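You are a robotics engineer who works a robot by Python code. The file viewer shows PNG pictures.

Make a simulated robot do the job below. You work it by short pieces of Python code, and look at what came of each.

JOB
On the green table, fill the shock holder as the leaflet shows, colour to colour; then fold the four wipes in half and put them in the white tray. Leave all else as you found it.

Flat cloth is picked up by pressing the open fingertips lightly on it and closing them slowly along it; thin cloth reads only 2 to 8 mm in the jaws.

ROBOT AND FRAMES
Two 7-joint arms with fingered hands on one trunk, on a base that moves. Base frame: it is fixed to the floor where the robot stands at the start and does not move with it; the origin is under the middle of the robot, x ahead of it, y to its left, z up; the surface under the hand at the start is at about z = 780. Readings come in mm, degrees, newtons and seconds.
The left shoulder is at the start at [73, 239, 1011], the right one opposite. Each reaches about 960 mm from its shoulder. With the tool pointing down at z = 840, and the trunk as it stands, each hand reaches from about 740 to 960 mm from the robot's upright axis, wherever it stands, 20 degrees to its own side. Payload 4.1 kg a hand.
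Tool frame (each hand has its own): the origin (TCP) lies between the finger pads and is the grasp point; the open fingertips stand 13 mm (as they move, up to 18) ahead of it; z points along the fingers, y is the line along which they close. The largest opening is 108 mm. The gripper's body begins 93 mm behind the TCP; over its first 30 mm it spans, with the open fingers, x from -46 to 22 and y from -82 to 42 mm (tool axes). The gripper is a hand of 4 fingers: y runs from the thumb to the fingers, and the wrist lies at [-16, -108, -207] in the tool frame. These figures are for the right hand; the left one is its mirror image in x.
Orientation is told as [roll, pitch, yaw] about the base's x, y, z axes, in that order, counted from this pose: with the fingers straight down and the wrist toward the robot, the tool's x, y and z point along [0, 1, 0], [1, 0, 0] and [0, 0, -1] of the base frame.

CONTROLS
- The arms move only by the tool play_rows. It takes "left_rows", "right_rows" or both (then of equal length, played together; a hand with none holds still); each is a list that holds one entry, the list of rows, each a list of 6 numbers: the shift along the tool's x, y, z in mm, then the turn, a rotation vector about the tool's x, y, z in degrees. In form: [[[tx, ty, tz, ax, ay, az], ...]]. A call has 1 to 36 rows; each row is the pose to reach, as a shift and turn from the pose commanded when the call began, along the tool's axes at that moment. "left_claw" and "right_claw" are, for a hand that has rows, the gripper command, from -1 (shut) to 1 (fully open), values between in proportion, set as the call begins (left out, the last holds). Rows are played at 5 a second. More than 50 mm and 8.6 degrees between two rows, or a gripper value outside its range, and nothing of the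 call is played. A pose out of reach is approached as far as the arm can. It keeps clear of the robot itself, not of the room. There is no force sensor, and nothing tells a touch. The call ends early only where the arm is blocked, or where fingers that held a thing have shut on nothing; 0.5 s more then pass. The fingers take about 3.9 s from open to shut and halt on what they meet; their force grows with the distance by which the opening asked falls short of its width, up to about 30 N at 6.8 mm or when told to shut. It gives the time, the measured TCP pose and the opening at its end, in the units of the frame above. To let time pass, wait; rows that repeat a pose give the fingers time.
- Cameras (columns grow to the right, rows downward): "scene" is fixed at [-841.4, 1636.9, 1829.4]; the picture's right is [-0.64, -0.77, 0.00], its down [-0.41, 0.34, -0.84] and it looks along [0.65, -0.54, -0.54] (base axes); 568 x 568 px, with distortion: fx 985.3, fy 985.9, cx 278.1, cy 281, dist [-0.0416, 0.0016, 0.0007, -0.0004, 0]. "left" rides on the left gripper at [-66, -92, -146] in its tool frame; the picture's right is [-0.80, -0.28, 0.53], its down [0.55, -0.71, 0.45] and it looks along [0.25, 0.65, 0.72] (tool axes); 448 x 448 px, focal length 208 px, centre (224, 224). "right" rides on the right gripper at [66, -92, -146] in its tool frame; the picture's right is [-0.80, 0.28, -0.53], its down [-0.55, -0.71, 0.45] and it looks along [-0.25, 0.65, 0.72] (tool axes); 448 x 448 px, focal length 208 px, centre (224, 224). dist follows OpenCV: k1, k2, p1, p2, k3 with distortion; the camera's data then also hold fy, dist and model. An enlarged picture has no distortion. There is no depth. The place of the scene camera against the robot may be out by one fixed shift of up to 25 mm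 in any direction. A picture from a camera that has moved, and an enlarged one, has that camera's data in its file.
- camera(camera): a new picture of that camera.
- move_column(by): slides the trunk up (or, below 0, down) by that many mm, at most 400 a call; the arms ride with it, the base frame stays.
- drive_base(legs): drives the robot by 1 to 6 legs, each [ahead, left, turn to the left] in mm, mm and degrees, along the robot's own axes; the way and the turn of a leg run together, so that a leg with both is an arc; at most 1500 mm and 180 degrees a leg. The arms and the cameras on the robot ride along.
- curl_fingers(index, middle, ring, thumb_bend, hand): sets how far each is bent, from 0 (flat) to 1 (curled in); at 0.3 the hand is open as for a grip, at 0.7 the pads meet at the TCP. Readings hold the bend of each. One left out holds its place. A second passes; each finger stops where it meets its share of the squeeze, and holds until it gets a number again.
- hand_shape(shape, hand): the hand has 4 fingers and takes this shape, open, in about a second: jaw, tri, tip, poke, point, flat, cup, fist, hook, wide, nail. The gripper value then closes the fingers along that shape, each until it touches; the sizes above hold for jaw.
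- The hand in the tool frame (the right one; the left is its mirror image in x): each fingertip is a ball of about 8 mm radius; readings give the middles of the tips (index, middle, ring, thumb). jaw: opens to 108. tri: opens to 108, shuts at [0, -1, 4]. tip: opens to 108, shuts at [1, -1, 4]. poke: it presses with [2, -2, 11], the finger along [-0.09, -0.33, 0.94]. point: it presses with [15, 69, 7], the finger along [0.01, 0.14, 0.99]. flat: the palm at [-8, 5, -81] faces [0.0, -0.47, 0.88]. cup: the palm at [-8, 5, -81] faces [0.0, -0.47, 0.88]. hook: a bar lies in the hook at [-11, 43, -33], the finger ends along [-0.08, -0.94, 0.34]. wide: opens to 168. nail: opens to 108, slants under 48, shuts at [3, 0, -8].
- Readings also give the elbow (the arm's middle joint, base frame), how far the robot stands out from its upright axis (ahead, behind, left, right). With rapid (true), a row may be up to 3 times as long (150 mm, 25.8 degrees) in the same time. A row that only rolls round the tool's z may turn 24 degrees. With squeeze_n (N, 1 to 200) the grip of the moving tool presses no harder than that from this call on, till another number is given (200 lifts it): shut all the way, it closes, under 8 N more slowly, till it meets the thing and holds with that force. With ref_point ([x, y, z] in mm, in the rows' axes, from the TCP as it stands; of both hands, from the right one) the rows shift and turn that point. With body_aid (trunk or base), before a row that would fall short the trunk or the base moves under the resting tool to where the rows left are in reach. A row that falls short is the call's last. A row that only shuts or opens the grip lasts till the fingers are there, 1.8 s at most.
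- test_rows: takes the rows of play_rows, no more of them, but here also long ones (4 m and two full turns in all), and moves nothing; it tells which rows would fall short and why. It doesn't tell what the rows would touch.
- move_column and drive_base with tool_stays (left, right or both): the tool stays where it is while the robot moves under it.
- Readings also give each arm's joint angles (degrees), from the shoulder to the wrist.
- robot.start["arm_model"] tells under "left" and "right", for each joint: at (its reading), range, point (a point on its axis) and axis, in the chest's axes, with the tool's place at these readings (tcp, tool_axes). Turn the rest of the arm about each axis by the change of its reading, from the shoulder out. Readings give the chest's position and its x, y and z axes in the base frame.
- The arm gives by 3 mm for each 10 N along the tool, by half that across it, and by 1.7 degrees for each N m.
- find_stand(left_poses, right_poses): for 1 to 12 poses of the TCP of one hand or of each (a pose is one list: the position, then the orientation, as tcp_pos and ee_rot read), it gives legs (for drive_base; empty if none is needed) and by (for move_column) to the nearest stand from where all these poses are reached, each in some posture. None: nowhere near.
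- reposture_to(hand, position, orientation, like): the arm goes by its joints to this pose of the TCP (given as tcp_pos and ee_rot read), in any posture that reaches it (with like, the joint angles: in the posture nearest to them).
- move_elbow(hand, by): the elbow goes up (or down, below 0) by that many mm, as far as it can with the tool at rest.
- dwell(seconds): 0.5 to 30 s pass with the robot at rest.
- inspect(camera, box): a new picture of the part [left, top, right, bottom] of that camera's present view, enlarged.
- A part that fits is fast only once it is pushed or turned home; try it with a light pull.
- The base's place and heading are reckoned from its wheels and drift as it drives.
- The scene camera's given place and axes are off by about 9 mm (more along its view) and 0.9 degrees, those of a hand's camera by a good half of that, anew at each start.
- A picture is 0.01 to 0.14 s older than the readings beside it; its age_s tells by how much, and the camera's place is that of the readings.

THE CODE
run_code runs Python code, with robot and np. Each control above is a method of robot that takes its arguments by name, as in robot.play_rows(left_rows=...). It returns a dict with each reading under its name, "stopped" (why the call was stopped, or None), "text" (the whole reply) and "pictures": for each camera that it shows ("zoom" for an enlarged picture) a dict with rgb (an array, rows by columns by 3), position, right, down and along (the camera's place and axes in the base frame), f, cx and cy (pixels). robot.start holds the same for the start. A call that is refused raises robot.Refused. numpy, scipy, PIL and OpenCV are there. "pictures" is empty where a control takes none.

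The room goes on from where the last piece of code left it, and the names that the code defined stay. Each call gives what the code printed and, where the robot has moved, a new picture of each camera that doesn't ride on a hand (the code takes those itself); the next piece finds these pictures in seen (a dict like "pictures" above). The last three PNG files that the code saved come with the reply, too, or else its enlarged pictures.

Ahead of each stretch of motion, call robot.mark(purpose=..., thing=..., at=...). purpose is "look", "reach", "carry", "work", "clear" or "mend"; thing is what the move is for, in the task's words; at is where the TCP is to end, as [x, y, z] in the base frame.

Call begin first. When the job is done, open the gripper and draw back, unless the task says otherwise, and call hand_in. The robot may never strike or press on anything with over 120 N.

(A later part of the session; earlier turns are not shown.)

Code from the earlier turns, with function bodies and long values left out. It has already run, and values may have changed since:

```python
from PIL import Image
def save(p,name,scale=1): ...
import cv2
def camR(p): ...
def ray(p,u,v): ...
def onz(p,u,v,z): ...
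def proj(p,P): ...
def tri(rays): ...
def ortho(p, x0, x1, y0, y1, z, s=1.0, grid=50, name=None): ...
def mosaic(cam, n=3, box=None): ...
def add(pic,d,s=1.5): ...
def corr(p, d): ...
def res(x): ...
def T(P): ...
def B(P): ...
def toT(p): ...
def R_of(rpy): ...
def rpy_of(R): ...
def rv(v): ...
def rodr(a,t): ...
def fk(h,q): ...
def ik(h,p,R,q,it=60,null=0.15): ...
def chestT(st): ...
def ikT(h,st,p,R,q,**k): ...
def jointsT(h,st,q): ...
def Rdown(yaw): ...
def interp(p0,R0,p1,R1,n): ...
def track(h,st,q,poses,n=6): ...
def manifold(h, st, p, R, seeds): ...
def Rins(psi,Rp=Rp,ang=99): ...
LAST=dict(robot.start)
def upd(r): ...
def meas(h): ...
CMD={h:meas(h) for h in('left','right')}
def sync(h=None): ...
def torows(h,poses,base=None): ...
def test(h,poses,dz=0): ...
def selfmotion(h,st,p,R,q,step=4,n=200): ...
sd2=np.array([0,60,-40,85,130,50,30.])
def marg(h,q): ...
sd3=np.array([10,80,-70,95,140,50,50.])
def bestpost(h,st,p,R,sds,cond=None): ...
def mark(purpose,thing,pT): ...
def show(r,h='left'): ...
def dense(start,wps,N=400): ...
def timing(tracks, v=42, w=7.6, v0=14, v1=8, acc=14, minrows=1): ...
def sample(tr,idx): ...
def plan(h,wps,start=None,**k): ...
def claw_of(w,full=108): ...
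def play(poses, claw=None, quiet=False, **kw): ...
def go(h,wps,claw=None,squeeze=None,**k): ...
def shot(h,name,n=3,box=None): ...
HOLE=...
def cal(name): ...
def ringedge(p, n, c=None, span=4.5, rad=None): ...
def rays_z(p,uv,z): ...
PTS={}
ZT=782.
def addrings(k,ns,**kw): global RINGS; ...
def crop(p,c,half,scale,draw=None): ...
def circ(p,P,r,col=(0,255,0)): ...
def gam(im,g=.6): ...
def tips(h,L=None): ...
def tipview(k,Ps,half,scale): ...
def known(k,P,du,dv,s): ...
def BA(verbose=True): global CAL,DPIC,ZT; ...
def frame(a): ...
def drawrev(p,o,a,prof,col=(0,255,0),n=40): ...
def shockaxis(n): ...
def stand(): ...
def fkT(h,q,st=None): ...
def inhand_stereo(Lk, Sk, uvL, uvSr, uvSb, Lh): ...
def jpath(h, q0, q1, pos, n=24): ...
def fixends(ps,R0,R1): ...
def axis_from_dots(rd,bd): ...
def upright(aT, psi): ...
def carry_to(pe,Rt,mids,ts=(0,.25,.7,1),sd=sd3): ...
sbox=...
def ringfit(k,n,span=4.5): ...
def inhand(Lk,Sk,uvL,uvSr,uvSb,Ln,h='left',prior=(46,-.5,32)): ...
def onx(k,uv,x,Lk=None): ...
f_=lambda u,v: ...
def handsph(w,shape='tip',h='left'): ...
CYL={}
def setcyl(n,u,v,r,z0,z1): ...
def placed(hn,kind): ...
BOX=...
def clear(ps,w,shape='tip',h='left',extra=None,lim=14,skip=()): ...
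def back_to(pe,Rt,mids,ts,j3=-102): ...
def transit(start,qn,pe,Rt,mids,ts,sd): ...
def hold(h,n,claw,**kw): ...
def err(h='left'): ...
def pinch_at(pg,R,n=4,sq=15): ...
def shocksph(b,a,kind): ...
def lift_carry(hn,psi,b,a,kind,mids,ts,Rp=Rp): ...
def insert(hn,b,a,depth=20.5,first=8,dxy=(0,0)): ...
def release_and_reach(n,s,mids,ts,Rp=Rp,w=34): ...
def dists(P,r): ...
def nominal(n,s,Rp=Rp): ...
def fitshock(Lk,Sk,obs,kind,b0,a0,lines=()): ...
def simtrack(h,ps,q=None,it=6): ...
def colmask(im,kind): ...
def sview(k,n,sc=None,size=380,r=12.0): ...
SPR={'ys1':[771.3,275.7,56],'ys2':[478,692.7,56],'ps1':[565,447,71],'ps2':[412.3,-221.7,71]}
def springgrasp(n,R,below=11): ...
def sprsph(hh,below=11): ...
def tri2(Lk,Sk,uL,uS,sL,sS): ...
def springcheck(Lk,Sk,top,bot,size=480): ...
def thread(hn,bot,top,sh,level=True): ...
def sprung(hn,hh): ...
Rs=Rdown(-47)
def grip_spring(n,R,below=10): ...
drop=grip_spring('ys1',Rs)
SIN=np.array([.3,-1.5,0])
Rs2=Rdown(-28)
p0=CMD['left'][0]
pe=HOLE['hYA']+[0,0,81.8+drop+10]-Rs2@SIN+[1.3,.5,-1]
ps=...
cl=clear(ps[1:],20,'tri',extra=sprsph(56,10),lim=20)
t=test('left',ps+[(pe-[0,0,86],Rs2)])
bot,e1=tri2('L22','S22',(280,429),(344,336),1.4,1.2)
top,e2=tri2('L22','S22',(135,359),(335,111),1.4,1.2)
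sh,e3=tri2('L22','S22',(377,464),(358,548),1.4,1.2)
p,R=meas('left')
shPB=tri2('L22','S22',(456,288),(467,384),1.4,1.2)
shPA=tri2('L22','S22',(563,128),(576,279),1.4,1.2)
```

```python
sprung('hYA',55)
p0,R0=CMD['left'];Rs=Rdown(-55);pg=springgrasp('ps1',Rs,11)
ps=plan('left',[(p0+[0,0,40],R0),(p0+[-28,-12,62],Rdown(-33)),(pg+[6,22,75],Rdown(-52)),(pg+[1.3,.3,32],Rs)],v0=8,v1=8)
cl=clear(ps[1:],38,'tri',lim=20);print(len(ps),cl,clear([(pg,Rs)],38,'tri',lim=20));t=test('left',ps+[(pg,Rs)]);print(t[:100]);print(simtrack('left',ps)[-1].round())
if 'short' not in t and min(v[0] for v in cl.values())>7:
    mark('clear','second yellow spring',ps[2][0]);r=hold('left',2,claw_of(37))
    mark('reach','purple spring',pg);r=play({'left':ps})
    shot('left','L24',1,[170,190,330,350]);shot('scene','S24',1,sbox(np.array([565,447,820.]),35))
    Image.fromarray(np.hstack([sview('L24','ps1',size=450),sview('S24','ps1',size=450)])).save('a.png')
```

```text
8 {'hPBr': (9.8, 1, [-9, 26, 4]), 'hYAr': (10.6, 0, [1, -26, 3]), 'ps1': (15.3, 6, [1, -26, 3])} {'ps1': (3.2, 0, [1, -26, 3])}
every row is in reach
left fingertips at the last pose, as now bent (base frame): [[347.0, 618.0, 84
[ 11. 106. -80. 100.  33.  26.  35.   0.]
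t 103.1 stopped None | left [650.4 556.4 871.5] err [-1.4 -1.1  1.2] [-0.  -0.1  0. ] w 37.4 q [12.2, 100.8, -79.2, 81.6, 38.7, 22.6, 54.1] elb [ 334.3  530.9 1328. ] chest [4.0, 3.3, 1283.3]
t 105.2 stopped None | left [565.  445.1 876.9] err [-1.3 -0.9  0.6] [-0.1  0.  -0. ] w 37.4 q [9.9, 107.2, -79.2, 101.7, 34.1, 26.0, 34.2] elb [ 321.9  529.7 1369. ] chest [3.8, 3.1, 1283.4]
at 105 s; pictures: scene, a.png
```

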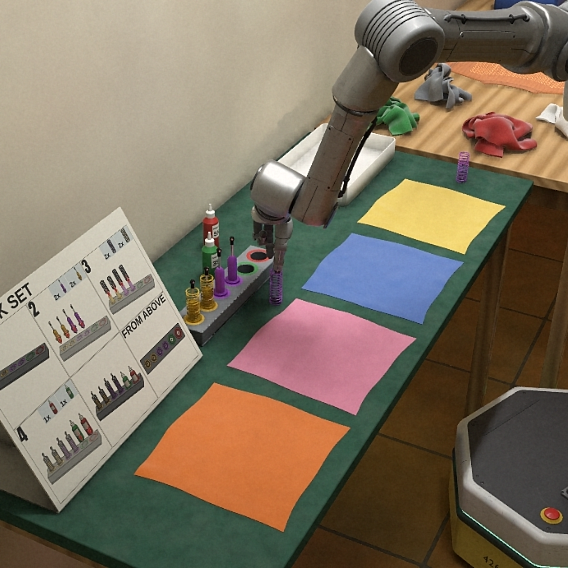

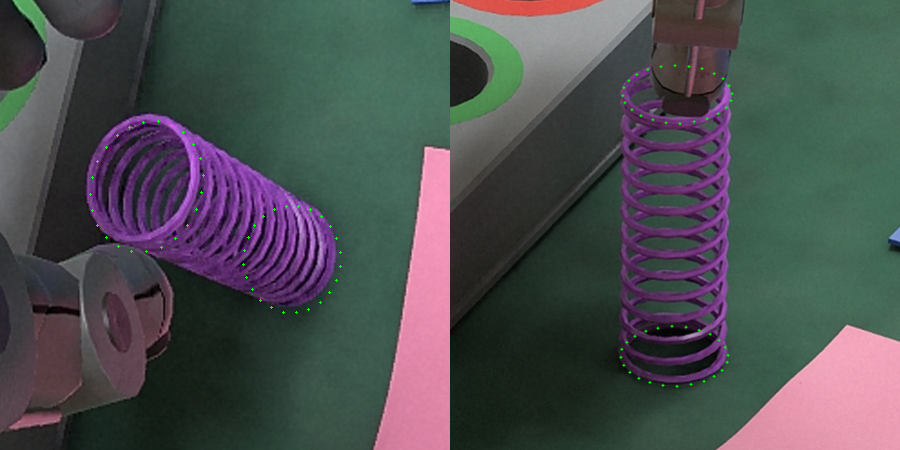

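```python
SPR['ps1']=[566.1,446.8,71]
drop=grip_spring('ps1',Rs,11)
SIN=np.array([.6,-1.8,0]);Rs2=Rdown(-36)
p=HOLE['hPB']+[0,0,7+drop]-Rs2@SIN;print({k:v[0] for k,v in clear([(p,Rs2)],37,'tri',lim=20,skip=('hPBb','hPBr')).items()})
p0=CMD['left'][0];pe=HOLE['hPB']+[1,0,96.8+drop+10]-Rs2@SIN+[1.3,.5,-1]
ps=plan('left',[(p0+[1,1,40],Rs),(np.array([598,482,968.]),Rdown(-44)),(np.array([630,507,990.]),Rs2),(pe,Rs2)],v0=7,v1=6)
cl=clear(ps[1:],20,'tri',extra=sprsph(71,11),lim=20);print(len(ps),cl);t=test('left',ps+[(pe-[0,0,100],Rs2)]);print(t[:100])
if 'short' not in t and min(v[0] for v in cl.values())>7 and LAST['left_grip_width']>15:
    mark('carry','purple spring',pe-[0,0,100]);r=play({'left':ps});print(LAST['left_fingertips'])
    save(shot('scene','S25',1,sbox(HOLE['hPB']+[0,0,112],42)),'a.png',1.2)
    save(shot('left','L25',1,[190,200,320,330]),'b.png',1.4)
```

```text
t 106.3 stopped None | left [566.1 446.1 844.6] err [-1.3 -0.5  0.8] [-0.1  0.  -0. ] w 37.4 q [9.1, 102.8, -78.9, 98.4, 35.0, 25.3, 32.1] elb [ 327.5  532.7 1340. ] chest [3.9, 3.1, 1283.3]
t 108.6 stopped None | left [566.1 445.8 845. ] err [-1.3 -0.7  1.2] [-0.1  0.  -0. ] w 16.8 q [9.1, 102.8, -78.9, 98.5, 35.1, 25.3, 32.1] elb [ 327.5  532.7 1341. ] chest [3.8, 3.0, 1283.3]
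[[-8.7, 15.4, 4.3], [9.5, 14.9, 4.1], [26.3, -5.7, -68.5], [1.7, -18.2, 3.1]]
{'hPAb': 15.7, 'hPAr': 15.1, 'hYAs': 17.3}
8 {'hPBr': (10.0, 6, [0, -2, 52])}
every row is in reach
left fingertips at the last pose, as now bent (base frame): [[407.0, 716.0, 88
t 110.7 stopped None | left [651.  511.5 986.3] err [-1.1 -0.8  1.2] [ 0.1  0.  -0.3] w 16.3 q [7.4, 113.7, -69.3, 89.5, 23.1, 29.8, 68.1] elb [ 313.9  519.  1412. ] chest [4.0, 3.3, 1283.3]
[[-8.7, 15.4, 4.3], [9.5, 14.9, 4.1], [26.7, -4.7, -68.4], [1.5, -19.2, 3.5]]
at 111 s; pictures: scene, a.png, b.png
```

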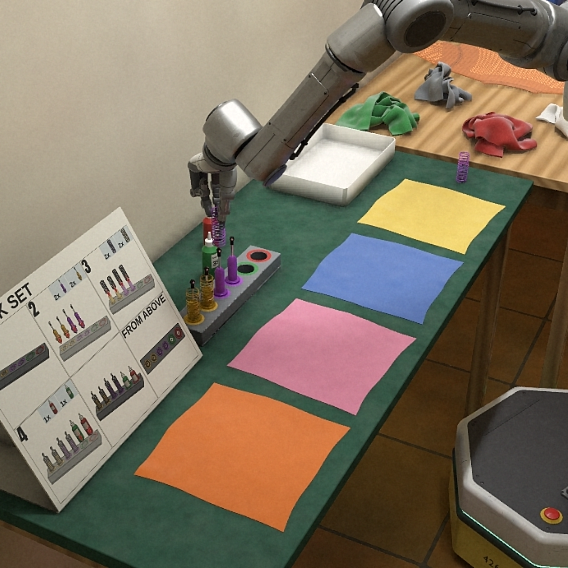

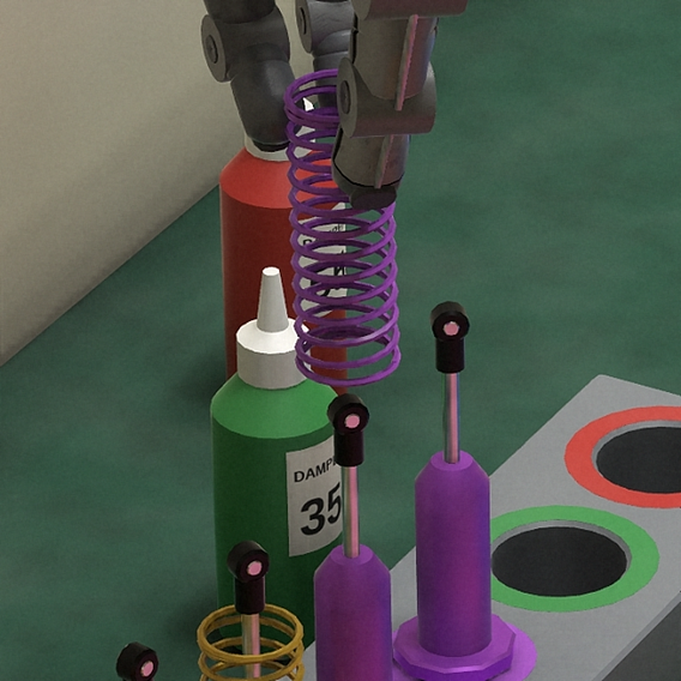

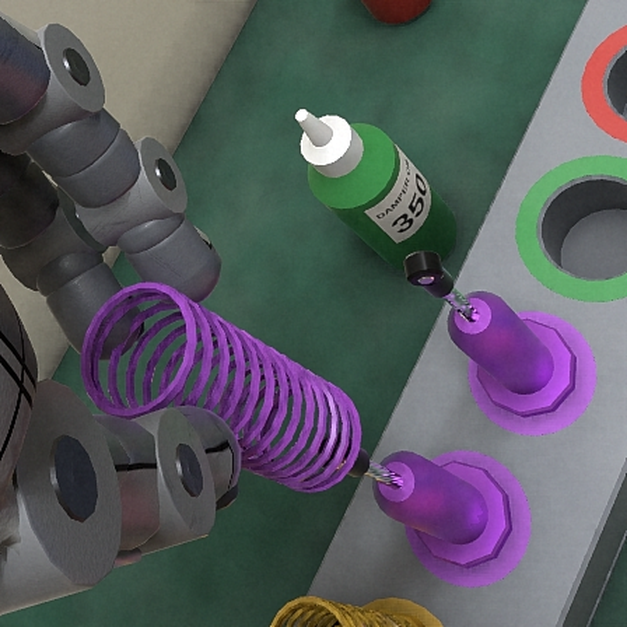

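```python
bot,e1=tri2('L25','S25',(317,440),(348,358),1.4,1.2);top,e2=tri2('L25','S25',(140,349),(338,98),1.4,1.2);sh,e3=tri2('L25','S25',(395,480),(351,553),1.4,1.2)
print(bot,e1,top,e2,sh,e3,sh-HOLE['hPB'],np.linalg.norm(top-bot));p,R=meas('left');print(R.T@(top-p),R.T@(bot-p))
print('gtip',tri2('L25','S25',(302,116),(271,271),1.4,1.2),PTS['gtip'])
if np.linalg.norm((bot-sh)[:2])<3 and max(e1,e2,e3)<.9:
    thread('hPB',bot,top,sh)
    save(shot('scene','S26',1,sbox(HOLE['hPB']+[0,0,50],42)),'a.png',1.0)
```

```text
[649.1 512.4 922. ] 0.5 [650.9 512.1 989.6] 0.4 [650.4 512.6 869.6] 0.4 [ 1.7 -0.9 54.9] 67.60421420033818
[ 0.4 -0.4 -3.3] [-0.5 -2.  64.3]
gtip (array([720.1, 429.2, 884.7]), 0.4) [719.7 429.7 885. ]
t 113.4 stopped None | left [650.6 511.9 886.5] err [-1.4 -0.7  1. ] [0.2 0.1 0.2] w 16.4 q [5.3, 101.7, -68.2, 84.0, 25.7, 24.3, 60.5] elb [ 328.8  533.3 1334. ] chest [4.0, 3.3, 1283.3]
[[-8.7, 15.4, 4.3], [9.5, 14.9, 4.1], [26.7, -4.7, -68.4], [1.5, -19.2, 3.5]]
at 113 s; pictures: scene, a.png
```

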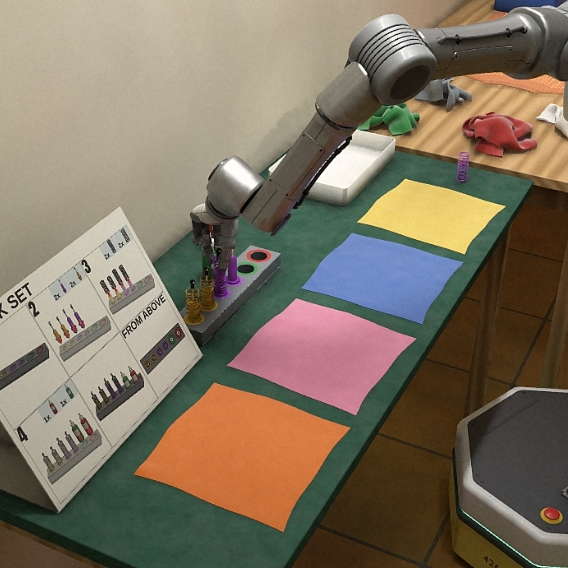

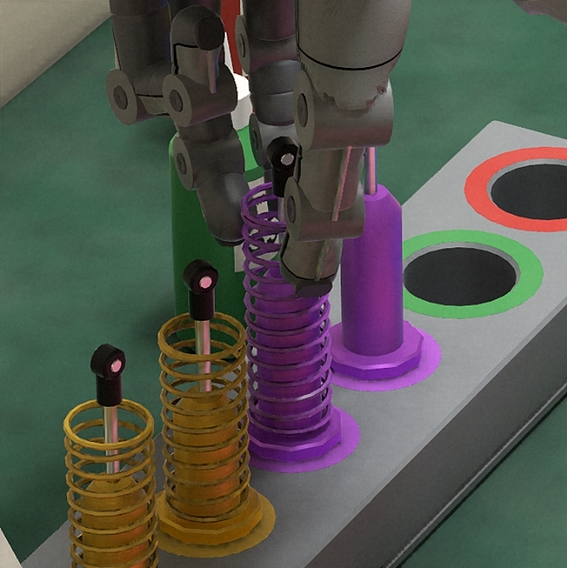

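```python
sprung('hPB',69.5)
p0,R0=CMD['left']
for yaw in(-150,-135,-120,-60):
    R=Rdown(yaw);pg=springgrasp('ps2',R,11)
    ps=plan('left',[(p0+[0,0,42],R0),(p0+[-25,-25,68],Rdown(-42)),(np.array([540,150,945.]),Rdown(-42+(yaw+42)*.6)),(pg+[6,22,72],R),(pg+[1.3,.3,32],R)],v0=8,v1=8)
    S_=simtrack('left',ps);P,A=jointsT('left',stand(),S_[-1,:7])
    print(yaw,len(ps),S_[-1].round(0),'j6',S_[:,5].min().round(),'j5',S_[:,4].min().round(),S_[:,4].max().round(),'elb',P[3].round(),'fe',(P[5]+100*A[5]).round(),test('left',ps+[(pg,R)])[:110].split('\n')[0])
```

```text
-150 23 [ 60.  30. -76.  82. -75.  62. 104.   0.] j6 26.0 j5 -75.0 26.0 elb [ 525.  146. 1136.] fe [ 594. -164. 1025.] every row is in reach
-135 23 [ 59.  33. -77.  88. -81.  53. 121.   0.] j6 26.0 j5 -81.0 26.0 elb [ 528.  169. 1140.] fe [ 585. -144. 1032.] every row is in reach
-120 23 [ 60.  36. -78.  93. -90.  44. 142.   0.] j6 24.0 j5 -90.0 26.0 elb [ 532.  185. 1149.] fe [ 574. -133. 1046.] every row is in reach
-60 23 [  84.   31. -121.  122.   11.  -56.  112.    0.] j6 -57.0 j5 -18.0 53.0 elb [ 553.  100. 1268.] fe [ 369.  -38. 1027.] every row is in reach
at 113 s; pictures: scene
```

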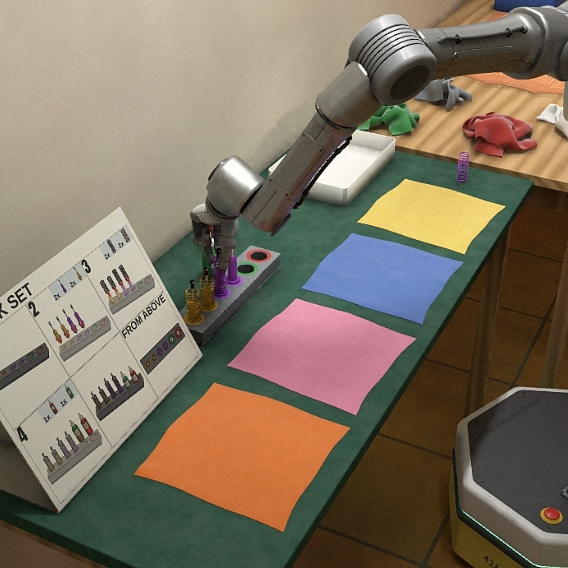

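```python
Rs=Rdown(-135);pg=springgrasp('ps2',Rs,11)
ps=plan('left',[(p0+[0,0,42],R0),(p0+[-25,-25,68],Rdown(-42)),(np.array([530,150,930.]),Rdown(-98)),(pg+[8,30,58],Rs),(pg+[1,.3,32],Rs)],v0=8,v1=8)
cl=clear(ps[1:],38,'tri',lim=20);print(len(ps),cl);t=test('left',ps+[(pg,Rs)]);print(t[:100])
if 'short' not in t and min(v[0] for v in cl.values())>7:
    mark('clear','purple spring',ps[2][0]);r=hold('left',2,claw_of(37))
    mark('reach','second purple spring',pg);r=play({'left':ps})
    shot('left','L27',1,[170,190,330,350]);shot('scene','S27',1,sbox(np.array([412,-222,820.]),30))
    Image.fromarray(np.hstack([sview('L27','ps2',size=450),sview('S27','ps2',size=450)])).save('a.png')
```

```text
23 {'hPBr': (12.9, 0, [1, -26, 3]), 'ps2': (16.0, 21, [1, -26, 3])}
every row is in reach
left fingertips at the last pose, as now bent (base frame): [[451.0, -52.0, 84
t 115.1 stopped None | left [650.7 512.  886.8] err [-1.4 -0.6  1.3] [0.2 0.1 0.2] w 35.5 q [5.3, 101.7, -68.2, 84.1, 25.7, 24.3, 60.6] elb [ 328.8  533.3 1334. ] chest [4.0, 3.2, 1283.3]
t 120.9 stopped None | left [ 411.1 -221.9  876.9] err [-1.  -0.3  0.6] [0.1 0.1 0. ] w 35.8 q [61.3, 34.0, -79.7, 88.8, -79.0, 50.5, 121.5] elb [ 531.3  167.8 1152. ] chest [5.8, 0.4, 1284.1]
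at 121 s; pictures: scene, a.png
```

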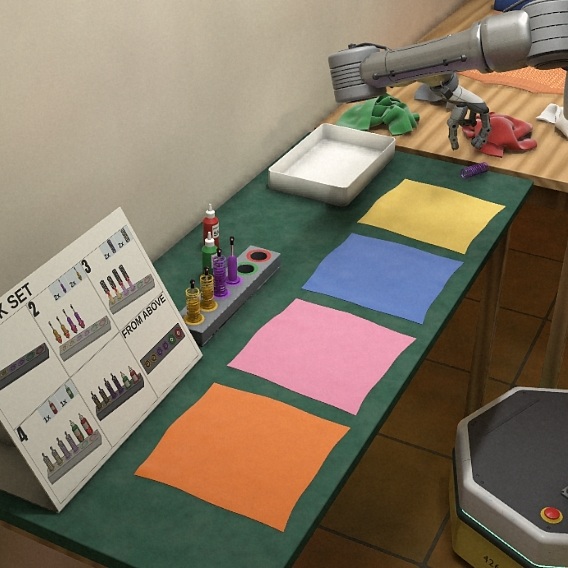

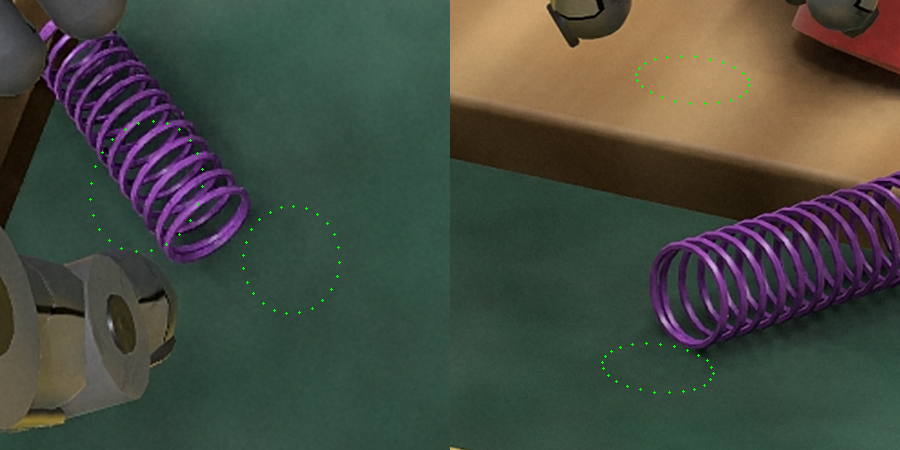

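```python
print(r['text'][:300])
save(shot('left','L28',1,[130,150,350,370]),'a.png',1.6);save(shot('scene','S28',1,sbox(np.array([405,-255,810.]),35)),'b.png',1.3)
```

```text
time: 120.9
left_tcp_pos: [465.4, -40.4, 876.9]
left_ee_rot: [-0.2, 0.0, -111.6]
left_grip_width: 35.8
left_shape: tri
left_bend: [0.56, 0.56, 0.95, 0.57]
left_fingertips: [[-10.2, 26.7, 3.7], [10.1, 25.8, 4.8], [27.2, -7.2, -60.0], [1.8, -27.5, 3.0]]
left_joint angles: [61.3, 34.0, -79.7, 88.8, -79
at 121 s; pictures: a.png, b.png
```

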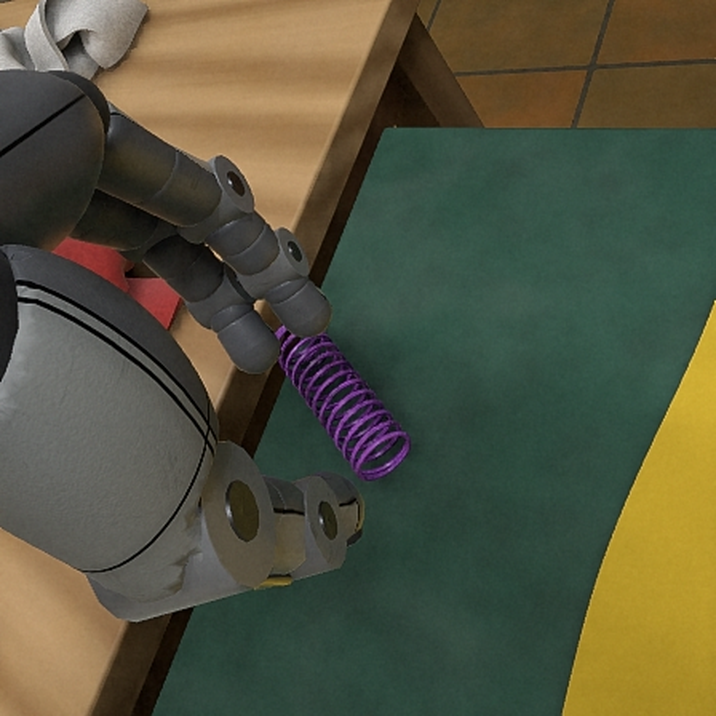

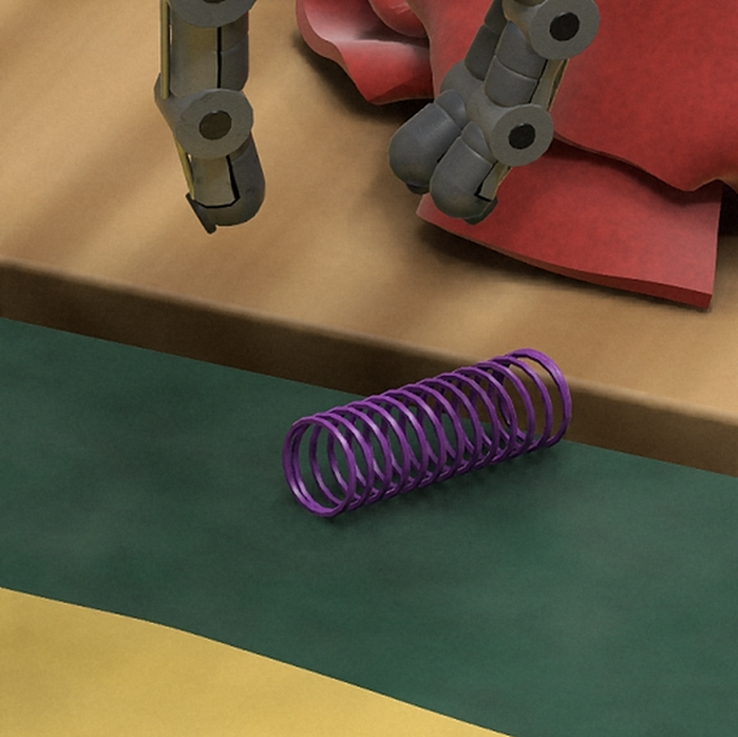

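```python
ne,e1=tri2('L28','S28',(385,455),(316,468),1.6,1.3);print(ne,e1)
n0=onz(cal('S28'),316/1.3,468/1.3,ZT+11.6);f0=onz(cal('S28'),537/1.3,397/1.3,ZT+11.6);print(n0,f0,np.linalg.norm(n0-f0))
n1=onz(cal('L28'),385/1.6,455/1.6,ZT+11.6);f1=onz(cal('L28'),300/1.6,333/1.6,ZT+11.6);print(n1,f1)
ah=(n0-f0)/np.linalg.norm(n0-f0);nE=n1.copy();fE=nE-68*ah
springcheck('L28','S28',nE,fE,400)
az=np.degrees(np.arctan2(ah[1],ah[0]));print('az',az)
CYL.pop('ps2')
BOX['wood']=((250,-900,740),(850,-318,800))
for tau_ in(45,52,58):
    Rq=rv([0,0,az])@rv([0,tau_,0])@Rdown(90);g=nE-14*ah;pg=g-Rq@np.array([.3,-1,4]);aT_=Rq.T@ah
    S_=simtrack('left',interp(*CMD['left'],pg,Rq,14));P,A=jointsT('left',stand(),S_[-1,:7])
    print(tau_,clear([(pg,Rq)],38,lim=40),S_[-1].round(),'fe',(P[5]+100*A[5]).round())
    for psi in(-60,-45,-30,-15):
        R=upright(aT_,psi);p=HOLE['hPA']+[0,0,8+69.5-14]-R@np.array([.3,-1,4])
        bp=bestpost('left',stand(),p,R,[sd3,sd2],lambda q:q[5]>15 and q[2]<-60)
        print('   ',psi,{k:v[0] for k,v in clear([(p,R)],34,lim=16,skip=('hPAb',)).items()},None if bp[1] is None else bp[1].round())
```

```text
[ 412.1 -238.9  791.5] 0.7
[ 412.4 -237.3  791.9] [ 377.8 -298.7  791.9] 70.39804391209853
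[ 411.4 -239.   791.9] [ 375.2 -298.1  791.9]
az 60.60119305887839
45 {'table': (1.4, 0, [-1, 26, 4]), 'trayF': (24.4, 0, [-66, -92, -146])} [ 49.  20. -72.  56. -64.  81.   8.   0.] fe [ 607. -133.  876.]
    -60 {'hPAr': 9.2, 'hPBb': 9.0, 'hPBr': -5.1, 'hYAr': 13.8, 'hPBs': -12.1} [ -0. 100. -63. 102. 117.  31.  44.]
    -45 {'hPAr': 9.2, 'hPBb': 12.9, 'hPBr': -6.4, 'hPBs': -1.5} [  55.   99. -123.  107.  142.   44.   37.]
    -30 {'hPAr': 9.2, 'hPBb': 12.4, 'hPBr': -5.1, 'hPBs': -5.4} None
    -15 {'hPAr': 9.2, 'hPBb': 10.1, 'hPBr': 1.5, 'hPBs': -5.5} None
52 {'table': (1.3, 0, [-1, 26, 4]), 'trayF': (15.3, 0, [-66, -92, -146])} [ 46.  19. -69.  54. -62.  82.   0.   0.] fe [ 605. -114.  855.]
    -60 {'hPAr': 9.2, 'hPBb': 15.1, 'hPBr': -5.6, 'hPBs': -5.9} [  42.  102. -107.  104.  127.   30.   35.]
    -45 {'hPAr': 9.2, 'hPBr': -5.4, 'hPBs': -1.2} [  66.  100. -130.  107.  153.   38.   24.]
    -30 {'hPAr': 9.2, 'hPBb': 13.4, 'hPBr': -2.8, 'hPBs': -3.4} None
    -15 {'hPAr': 9.2, 'hPBb': 10.1, 'hPBr': 0.3, 'hPBs': -4.3} None
58 {'table': (1.2, 0, [-1, 26, 4]), 'trayF': (13.5, 0, [-66, -92, -146])} [ 44.  19. -67.  51. -60.  84.  -6.   0.] fe [ 603. -100.  836.]
    -60 {'hPAr': 9.2, 'hPBr': -7.4, 'hPBs': -0.8} [  55.  103. -117.  104.  141.   25.   20.]
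    -45 {'hPAr': 9.2, 'hPBr': -3.9, 'hPBs': 1.3} None
    -30 {'hPAr': 9.2, 'hPBb': 14.3, 'hPBr': 0.2, 'hPBs': -1.7} None
    -15 {'hPAr': 9.2, 'hPBb': 10.1, 'hPBr': -0.1, 'hPBs': -3.3} None
at 121 s; pictures: a.png
```

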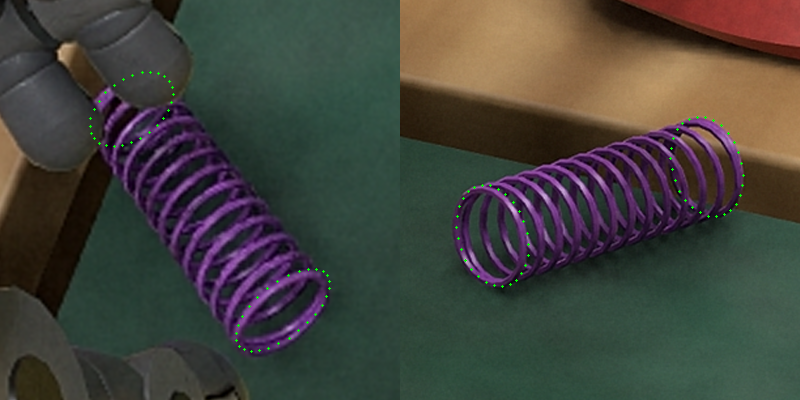

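```python
def armsph(h,q,st=None):
    P,A=jointsT(h,st or stand(),q);sg=1 if h=='left' else SGN_R
    e=P[5]+sg*70*A[5];return np.array([[*(e+(P[4]-e)*s),47] for s in(0,.25,.5,.75,1)]+[[*P[3],65]])
SGN_R=1
def armclear(h,S_,lim=60,st=None):
    best={}
    for i,q in enumerate(S_):
        S=armsph(h,q[:7],st)
        for n,d in dists(S[:,:3],S[:,3]).items():
            if d.min()<best.get(n,(lim,))[0]:best[n]=(round(float(d.min())),i)
    return best
nE=(n0+n1)/2;ah=((n0+n1)-(f0+f1));ah/=np.linalg.norm(ah);az=np.degrees(np.arctan2(ah[1],ah[0]))
Rq=rv([0,0,az])@rv([0,40,0])@Rdown(90);g=nE-12*ah;g[2]=ZT+12;GB=np.array([.5,-1,4]);pg=g-Rq@GB;aS=Rq.T@ah;print(az,g)
p0,R0=CMD['left']
ps=plan('left',[(pg+[0,0,50],Rq)],v=25,w=6.5,v0=6,v1=6,acc=6);S_=simtrack('left',ps+[(pg,Rq)])
print(len(ps),clear(ps,100,lim=40),clear([(pg,Rq)],38,lim=40),armclear('left',S_),S_[-1].round());print(test('left',ps+[(pg,Rq)])[:100])
for psi in(-75,-60,-45,-30):
  for zb in(845,852):
    R=upright(aS,psi);p=np.r_[HOLE['hPA'][:2],zb+68-12]-R@GB
    print(psi,zb,{k:v[0] for k,v in clear([(p,R)],34,lim=20,skip=('hPAb',)).items()})
```

```text
59.563018569870046 [ 405.8 -248.5  792.3]
16 {} {'table': (1.7, 0, [-1, 26, 4]), 'trayF': (32.5, 0, [-66, -92, -146])} {'trayF': (38, 16)} [ 51.  19. -74.  56. -66.  81.  12.   0.]
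every row is in reach
left fingertips at the last pose, as now bent (base frame): [[445.0, -57.0, 78
-75 845 {'hPAr': 9.2, 'hPBr': -4.7, 'hYAr': 19.5, 'hPBs': 6.4}
-75 852 {'hPAr': 9.2, 'hPBr': -4.1, 'hPBs': 13.4}
-60 845 {'hPAr': 9.2, 'hPBr': -3.7, 'hPBs': 6.4}
-60 852 {'hPAr': 9.2, 'hPBr': -3.4, 'hPBs': 13.4}
-45 845 {'hPAr': 9.2, 'hPBr': -2.3, 'hPBs': 9.0}
-45 852 {'hPAr': 9.2, 'hPBr': 4.2, 'hPBs': 15.3}
-30 845 {'hPAr': 9.2, 'hPBr': 1.4, 'hPBs': 11.4}
-30 852 {'hPAr': 9.2, 'hPBr': 5.0, 'hPBs': 17.1}
at 121 s; pictures: scene
```

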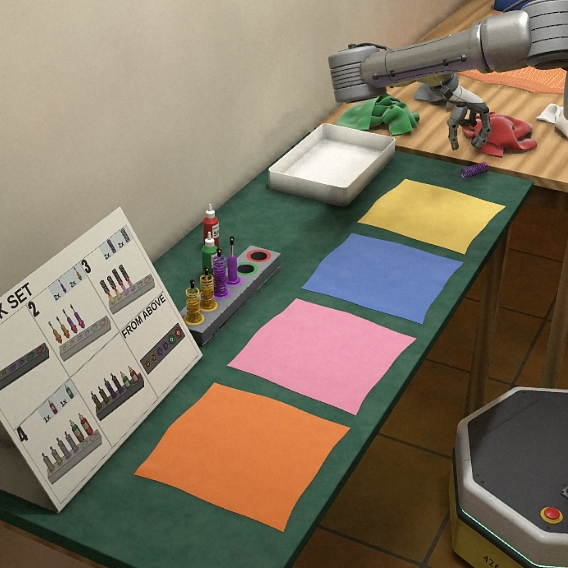

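```python
g=nE-9.5*ah;g[2]=ZT+12;pg=g-Rq@GB
mark('mend','fallen purple spring',pg)
r=upd(robot.hand_shape(shape='tip',hand='left'))
ps=plan('left',[(pg+[3,6,62],rv([0,0,22])@rv([0,0,az])@rv([0,30,0])@Rdown(90)),(pg+[0,0,38],Rq)],v=25,w=6.5,v0=6,v1=4,acc=5)
print(clear(ps,100,lim=45))
r=play({'left':ps},claw=claw_of(40));print(LAST['left_fingertips'])
shot('left','L29',1,[190,200,330,340]);shot('scene','S29',1,sbox(np.array([400,-260,810.]),35))
springcheck('L29','S29',nE,nE-68*ah,480)
```

```text
{'table': (39.7, 16, [-1, 58, 4]), 'wood': (43.2, 16, [1, -58, 3])}
t 125.8 stopped None | left [ 406.1 -243.8  833.8] err [-1.7 -0.5  0.7] [-0.   0.1 -0.1] w 41.3 q [53.5, 22.7, -73.8, 63.9, -64.1, 80.6, 17.3] elb [ 491.3  123.  1084. ] chest [5.8, 0.2, 1284.1]
[[-0.6, 28.4, 4.1], [8.7, -3.2, -50.9], [27.2, -7.2, -60.0], [1.6, -28.0, 2.9]]
at 126 s; pictures: scene, a.png
```

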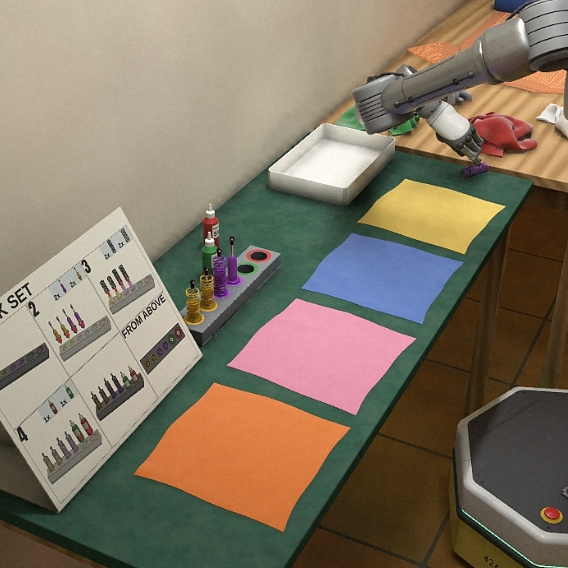

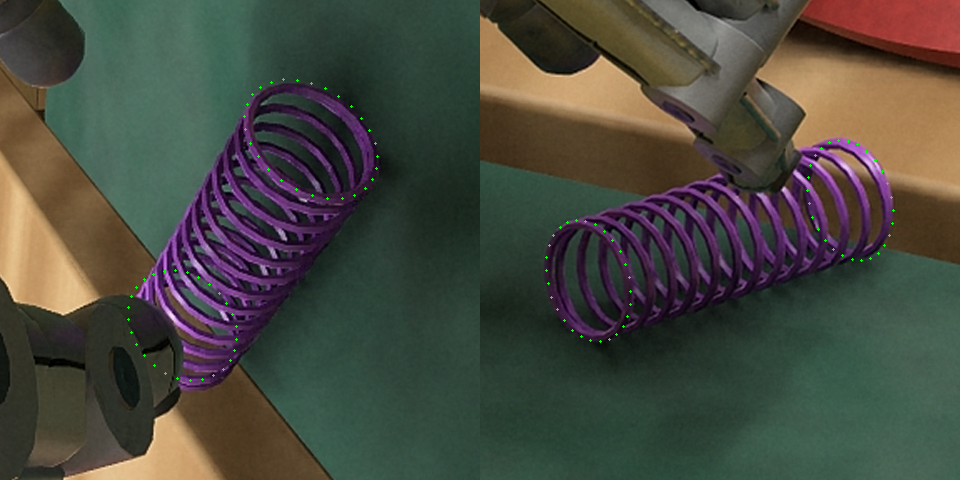

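```python
pg2=pg-1.5*ah
r=go('left',[(pg2-err()+[0,0,-.3],Rq)],v=10,v0=6,v1=4,acc=4)
r=hold('left',4,-1,squeeze_n=10);print(LAST['left_fingertips'],tips('left')[[0,3]])
shot('left','L30',1,[190,200,330,340]);shot('scene','S30',1,sbox(np.array([400,-260,810.]),35))
springcheck('L30','S30',nE,nE-68*ah,480)
```

```text
t 127.0 stopped None | left [ 407.5 -244.3  795. ] err [-1.1 -0.3  0.9] [ 0.1  0.2 -0.1] w 41.3 q [51.9, 19.8, -75.1, 57.2, -64.7, 80.4, 12.2] elb [ 478.   112.4 1068. ] chest [5.8, 0.1, 1284.1]
t 129.3 stopped None | left [ 407.6 -244.5  795.4] err [-1.  -0.4  1.3] [ 0.1  0.1 -0.1] w 21.5 q [51.9, 19.9, -75.1, 57.3, -64.7, 80.3, 12.3] elb [ 478.   112.4 1069. ] chest [5.8, 0.1, 1284.1]
[[-0.5, 17.6, 5.0], [8.5, -3.0, -62.1], [26.8, -5.3, -69.5], [1.5, -18.9, 2.7]] [[ 391.  -238.   791.3]
 [ 422.4 -256.6  794.3]]
at 129 s; pictures: scene, a.png
```

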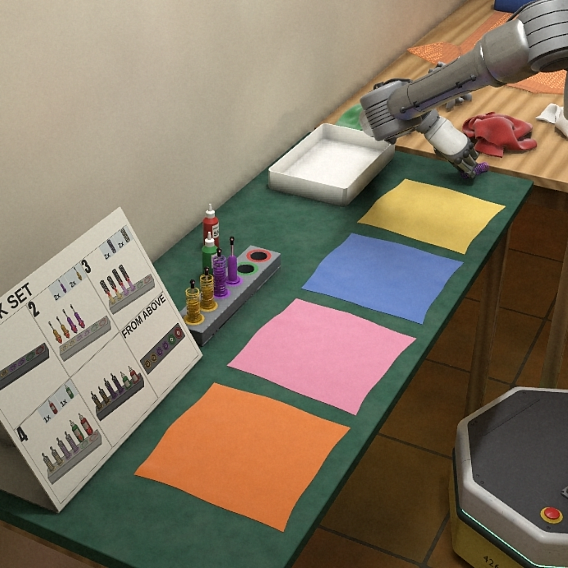

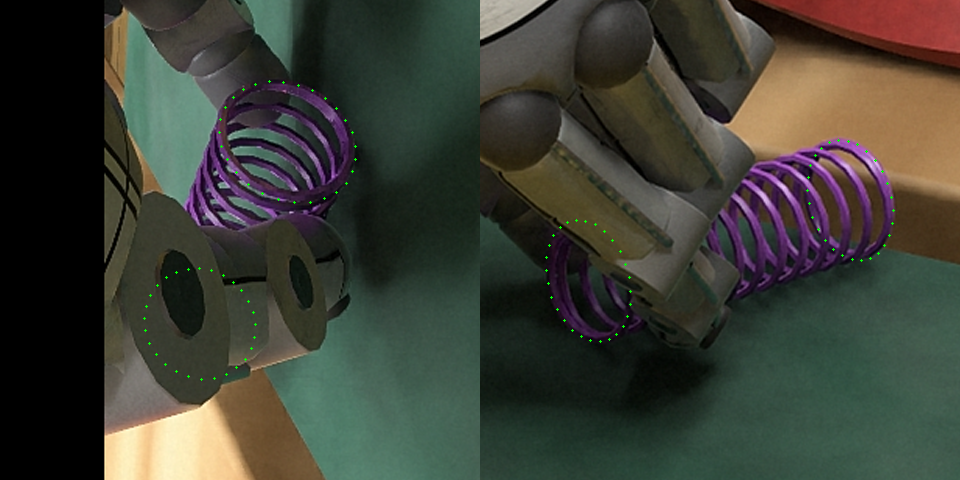

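```python
p,R=meas('left');topT=R.T@(nE-p);aS=R.T@ah;botT=topT-68*aS;print(topT,botT)
ex=np.array([[*(botT+aS*s),12] for s in(10,26,42,58)])
p0=CMD['left'][0];l1=(p0+[0,0,25],Rq);l2=(p0+[8,14,80],Rq)
ql,_=ikT('left',stand(),*l2,np.array(LAST['left_joint angles']),null=0)
Rt=upright(aS,-45);pe=np.r_[HOLE['hPA'][:2]+[1.2,0],924]-Rt@botT+[1.3,.5,-1]
wp,qs=transit(l2,ql,pe,Rt,[(470,-60,930),(560,250,990),(628,435,1000)],(0,.25,.6,.87,1),sd3)
ps=plan('left',[l1,l2]+wp,v=36,w=6.8,v0=6,v1=4,acc=7);S_=simtrack('left',ps)
print(len(ps),clear(ps[3:],22,extra=ex,lim=35),armclear('left',S_));print(S_[::4].round(),qs[-1].round());print(test('left',ps+[(pe-[0,0,68],Rt)])[:100])
print([ (jointsT('left',stand(),q[:7])[0][5]).round().tolist() for q in S_[:14:3]])
```

```text
[-8.1 -0.5 -2.3] [44.  -0.5 41.5]
42 {'hPAr': (9.9, 38, [36, -1, 35])} {'trayF': (44, 10), 'trayL': (43, 10)}
[[ 52.  20. -75.  58. -64.  81.  13.   0.]
 [ 52.  29. -70.  71. -60.  82.  21.   0.]
 [ 40.  39. -63.  75. -45.  81.  27.   0.]
 [ 27.  47. -55.  81. -30.  77.  34.   0.]
 [ 12.  56. -47.  89. -15.  70.  43.   0.]
 [ -4.  67. -36.  98.   0.  60.  51.   0.]
 [-25.  77. -21. 107.  17.  47.  56.   0.]
 [-46.  80.  -0. 112.  31.  30.  61.   0.]
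 [-54.  72.  16. 114.  40.   7.  67.   0.]
 [-45.  57.  24. 115.  40. -20.  77.   0.]
 [-36.  49.  27. 114.  34. -35.  89.   0.]] [ 13. 114. -71. 116. 143.  37.  37.]
Traceback (most recent call last):
  File "code73", line 8, in <module>
    print(len(ps),clear(ps[3:],22,extra=ex,lim=35),armclear('left',S_));print(S_[::4].round(),qs[-1].round());print(test('left',ps+[(pe-[0,0,68],Rt)])[:100])
                                                                                                                    ~~~~^^^^^^^^^^^^^^^^^^^^^^^^^^^^^^
  File "code11", line 15, in test
    r=robot.test_rows(**{h+'_rows':[torows(h,[(np.array(p)-[0,0,dz],R) for p,R in poses])]});return r['text']
Refused: the rows must be a list of 1 to 36 entries
at 129 s; pictures: none, as the robot has not moved
```

```python
for psi in(20,35,50,65):
    Rt=upright(aS,psi);pe=np.r_[HOLE['hPA'][:2]+[1.2,0],924]-Rt@botT+[1.3,.5,-1]
    Rm=lambda t:interp(p0,Rq,pe,Rt,100)[int(t*100)-1][1]
    ps=plan('left',[l1,l2,(np.array([480,-40,935.]),Rm(.25)),(np.array([580,250,990.]),Rm(.7)),(np.array([636,425,1000.]),Rm(.97)),(pe,Rt)],v=36,w=6.8,v0=6,v1=4,acc=7)
    dn=[(pe-[0,0,d],Rt) for d in(50,101)];S_=simtrack('left',ps+dn)
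    print(psi,len(ps),{k:v[0] for k,v in clear(ps[3:],22,extra=ex,lim=35).items()},{k:v[0] for k,v in clear(dn,34,lim=25,skip=('hPAb',)).items()},armclear('left',S_),S_[-3].round(),S_[-1].round(),'j5',S_[:,4].min().round(),'j6',S_[:,5].min().round(),S_[:,5].max().round())
    print('   ',test('left',ps+dn)[:160].split('\n')[0])
```

```text
20 28 {'hPAr': 9.9} {'hPAr': 10.1, 'hPBr': 11.3, 'hPBb': 10.9, 'hPBs': 2.8} {'trayF': (46, 0)} [  59.   97.  -95.  113. -144.   88.   20.    0.] [  51.   85.  -98.  103. -148.   84.   29.    0.] j5 -148.0 j6 81.0 102.0
    every row is in reach
35 28 {'hPAr': 9.9} {'hPAr': 10.7, 'hPBr': 16.0, 'hPBb': 14.8, 'hPBs': 7.5} {'trayF': (46, 0)} [  62.   92.  -95.  105. -132.   96.   24.    0.] [  54.   80.  -98.   94. -135.   90.   31.    0.] j5 -135.0 j6 81.0 105.0
    every row is in reach
50 28 {'hPAr': 9.9} {'hPAr': 10.2, 'hPBb': 20.1, 'hPBr': 22.0, 'hPBs': 13.5} {'trayF': (46, 0)} [  63.   86.  -95.   94. -121.  102.   28.    0.] [  55.   76.  -97.   83. -123.   94.   33.    0.] j5 -123.0 j6 81.0 108.0
    every row is in reach
65 27 {'hPAr': 9.9} {'hPAr': 9.7, 'hPBs': 20.0} {'trayF': (47, 0)} [  64.   82.  -95.   82. -111.  106.   31.    0.] [  56.   72.  -96.   71. -112.   98.   34.    0.] j5 -112.0 j6 81.0 111.0
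    every row is in reach
at 129 s; pictures: scene
```

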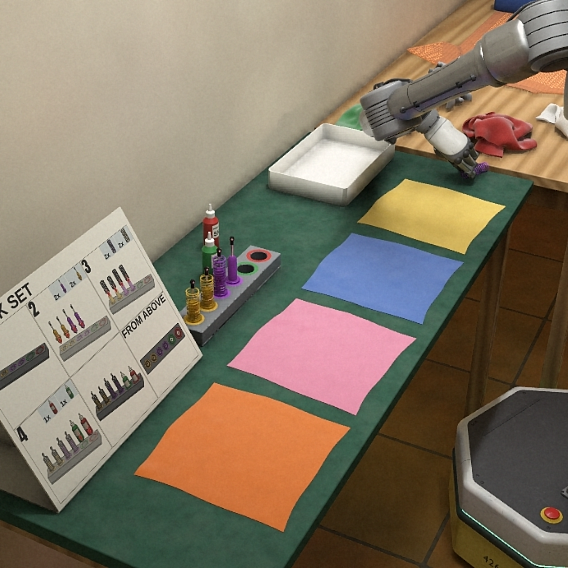

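```python
Rt=upright(aS,50);pe=np.r_[HOLE['hPA'][:2]+[1.2,0],926]-Rt@botT+[1.3,.5,-1]
Rm=lambda t:interp(p0,Rq,pe,Rt,100)[int(t*100)-1][1]
ps=plan('left',[l1,l2,(np.array([480,-40,935.]),Rm(.25)),(np.array([580,250,992.]),Rm(.7)),(np.array([636,425,1008.]),Rm(.97)),(pe,Rt)],v=36,w=6.8,v0=6,v1=3,acc=5)
mark('carry','second purple spring',pe-[0,0,103]);r=play({'left':ps});print(len(ps),LAST['left_fingertips'])
save(shot('scene','S31',1,sbox(HOLE['hPA']+[0,0,112],42)),'a.png',1.2)
save(shot('left','L31',1,[160,210,300,350]),'b.png',1.4)
```

```text
t 136.4 stopped None | left [647.7 463.1 986.4] err [-0.8 -0.5  1. ] [-0.  -0.  -0.2] w 21.6 q [67.0, 87.0, -98.8, 95.6, -120.2, 101.5, 29.4] elb [ 451.   445.5 1335. ] chest [4.9, 2.5, 1283.3]
29 [[-0.5, 17.6, 5.0], [8.8, -2.4, -64.3], [28.8, -3.7, -71.2], [1.2, -17.8, 3.0]]
at 136 s; pictures: scene, a.png, b.png
```

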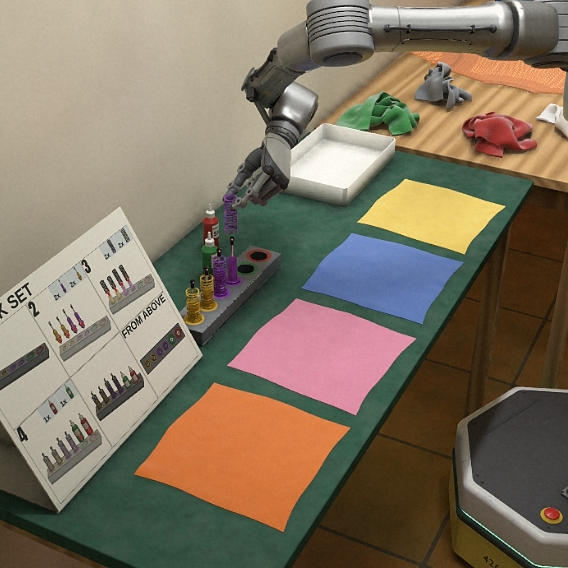

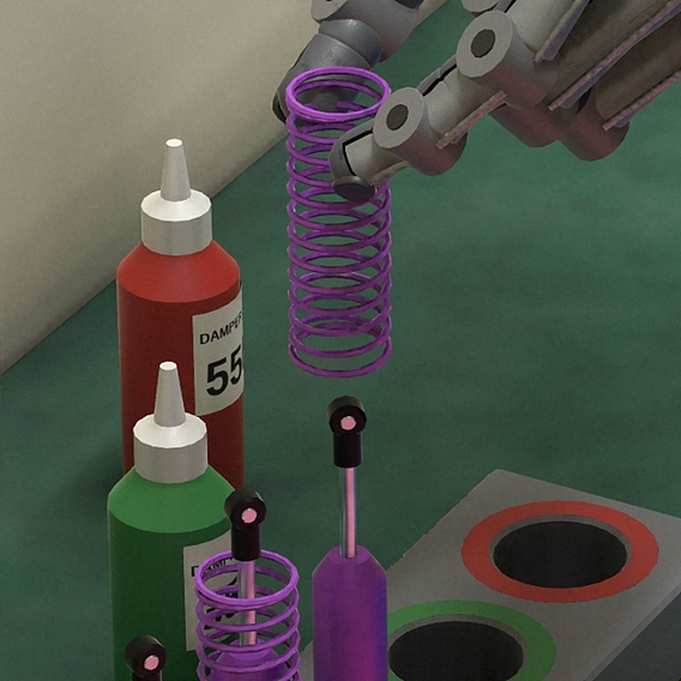

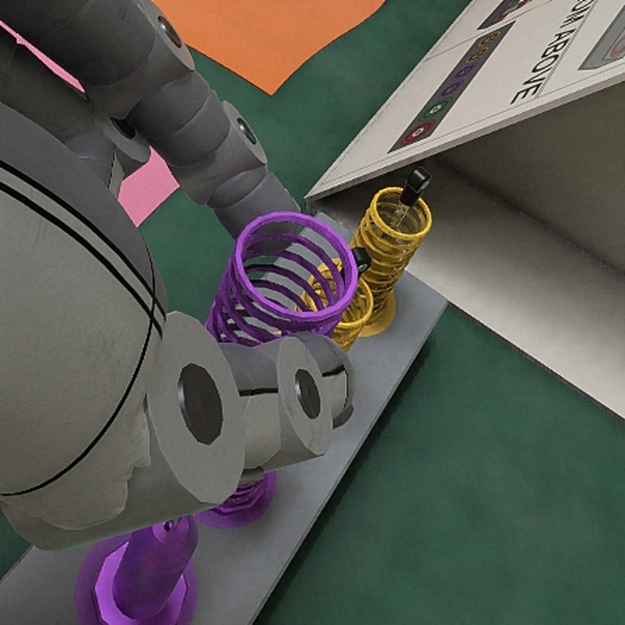

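```python
top,e2=tri2('L31','S31',(296,268),(338,94),1.4,1.2);p,R=meas('left');print(top,e2,R.T@(top-p),topT)
o,d=ray(cal('S31'),341/1.2,350/1.2);bq=d@(o-top);t_=-bq+np.sqrt(bq*bq-((o-top)@(o-top)-67.8**2));botL=o+d*t_
pr=p+R@botT;botP=o+d*(d@(pr-o));print('by length',botL,'by prior',botP,pr)
sh=tri2('L31','S31',(170,523),(349,554),1.4,1.2);print(sh,shPA)
bot=(botL+botP)/2;springcheck('L31','S31',top,bot,450)
```

```text
[650.1 465.  992.6] 0.2 [-6.7 -0.6 -1.6] [-8.1 -0.5 -2.3]
by length [651.  464.6 924.8] by prior [650.4 465.7 925.6] [650.3 465.3 926. ]
(array([649.6, 464.2, 869.3]), 0.4) (array([649.9, 465.2, 870. ]), 0.3)
at 136 s; pictures: a.png
```

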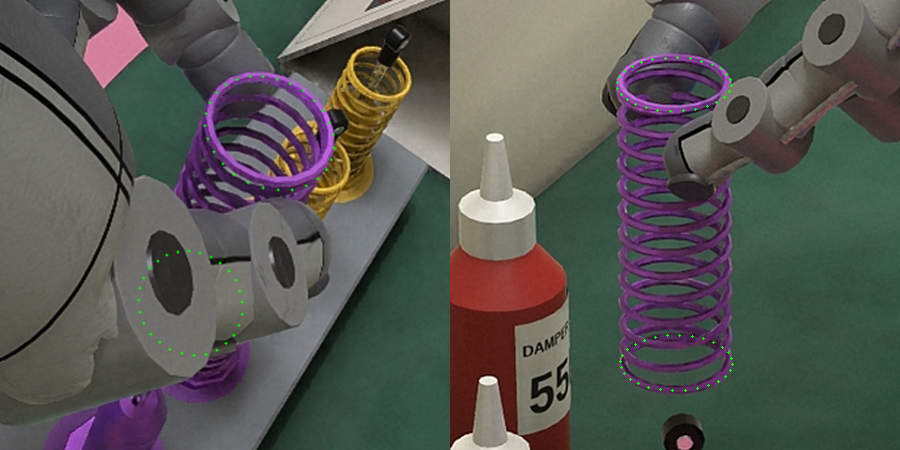

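```python
thread('hPA',bot,top,np.array([649.7,464.6,869.6]))
save(shot('scene','S32',1,sbox(HOLE['hPA']+[20,-20,45],55)),'a.png',1.2)
BOT={'gb':PTS['gtip'][:2].copy(),'rb':PTS['rtip'][:2].copy()};print(BOT,PTS['gtip'][2]-ZT)
BP=[(1,14.3),(70,14.3),(77,8.3),(88,8.3),(104,2)]
def bview(k,n,size=380,c0=None,a=None):
    p=cal(k);o=np.r_[BOT[n],ZT] if c0 is None else c0;a=np.array([0,0,1.]) if a is None else a;c=o+a*52;half=62*p['f']/np.linalg.norm(c-p['position'])
    q=crop(p,proj(p,c)[0],half,size/2/half);drawrev(q,o,a,BP,(255,255,0),n=24);return cv2.resize(q['rgb'],(size,size))
Image.fromarray(np.hstack([bview('S6','gb',450),bview('L1','gb',450),bview('L1','rb',450)])).save('b.png')
```

```text
t 139.1 stopped None | left [646.6 462.9 883.1] err [-1.6 -0.1  0.5] [-0.1 -0.1 -0.1] w 22.0 q [57.6, 76.1, -99.4, 84.2, -121.5, 94.7, 33.0] elb [ 479.2  414.8 1266. ] chest [5.1, 2.6, 1283.3]
[[-0.5, 17.6, 5.0], [8.8, -2.4, -64.3], [28.8, -3.7, -71.2], [1.2, -17.8, 3.0]]
{'gb': array([719.7, 429.7]), 'rb': array([776.7, 329. ])} 104.67451552690022
at 139 s; pictures: scene, a.png, b.png
```

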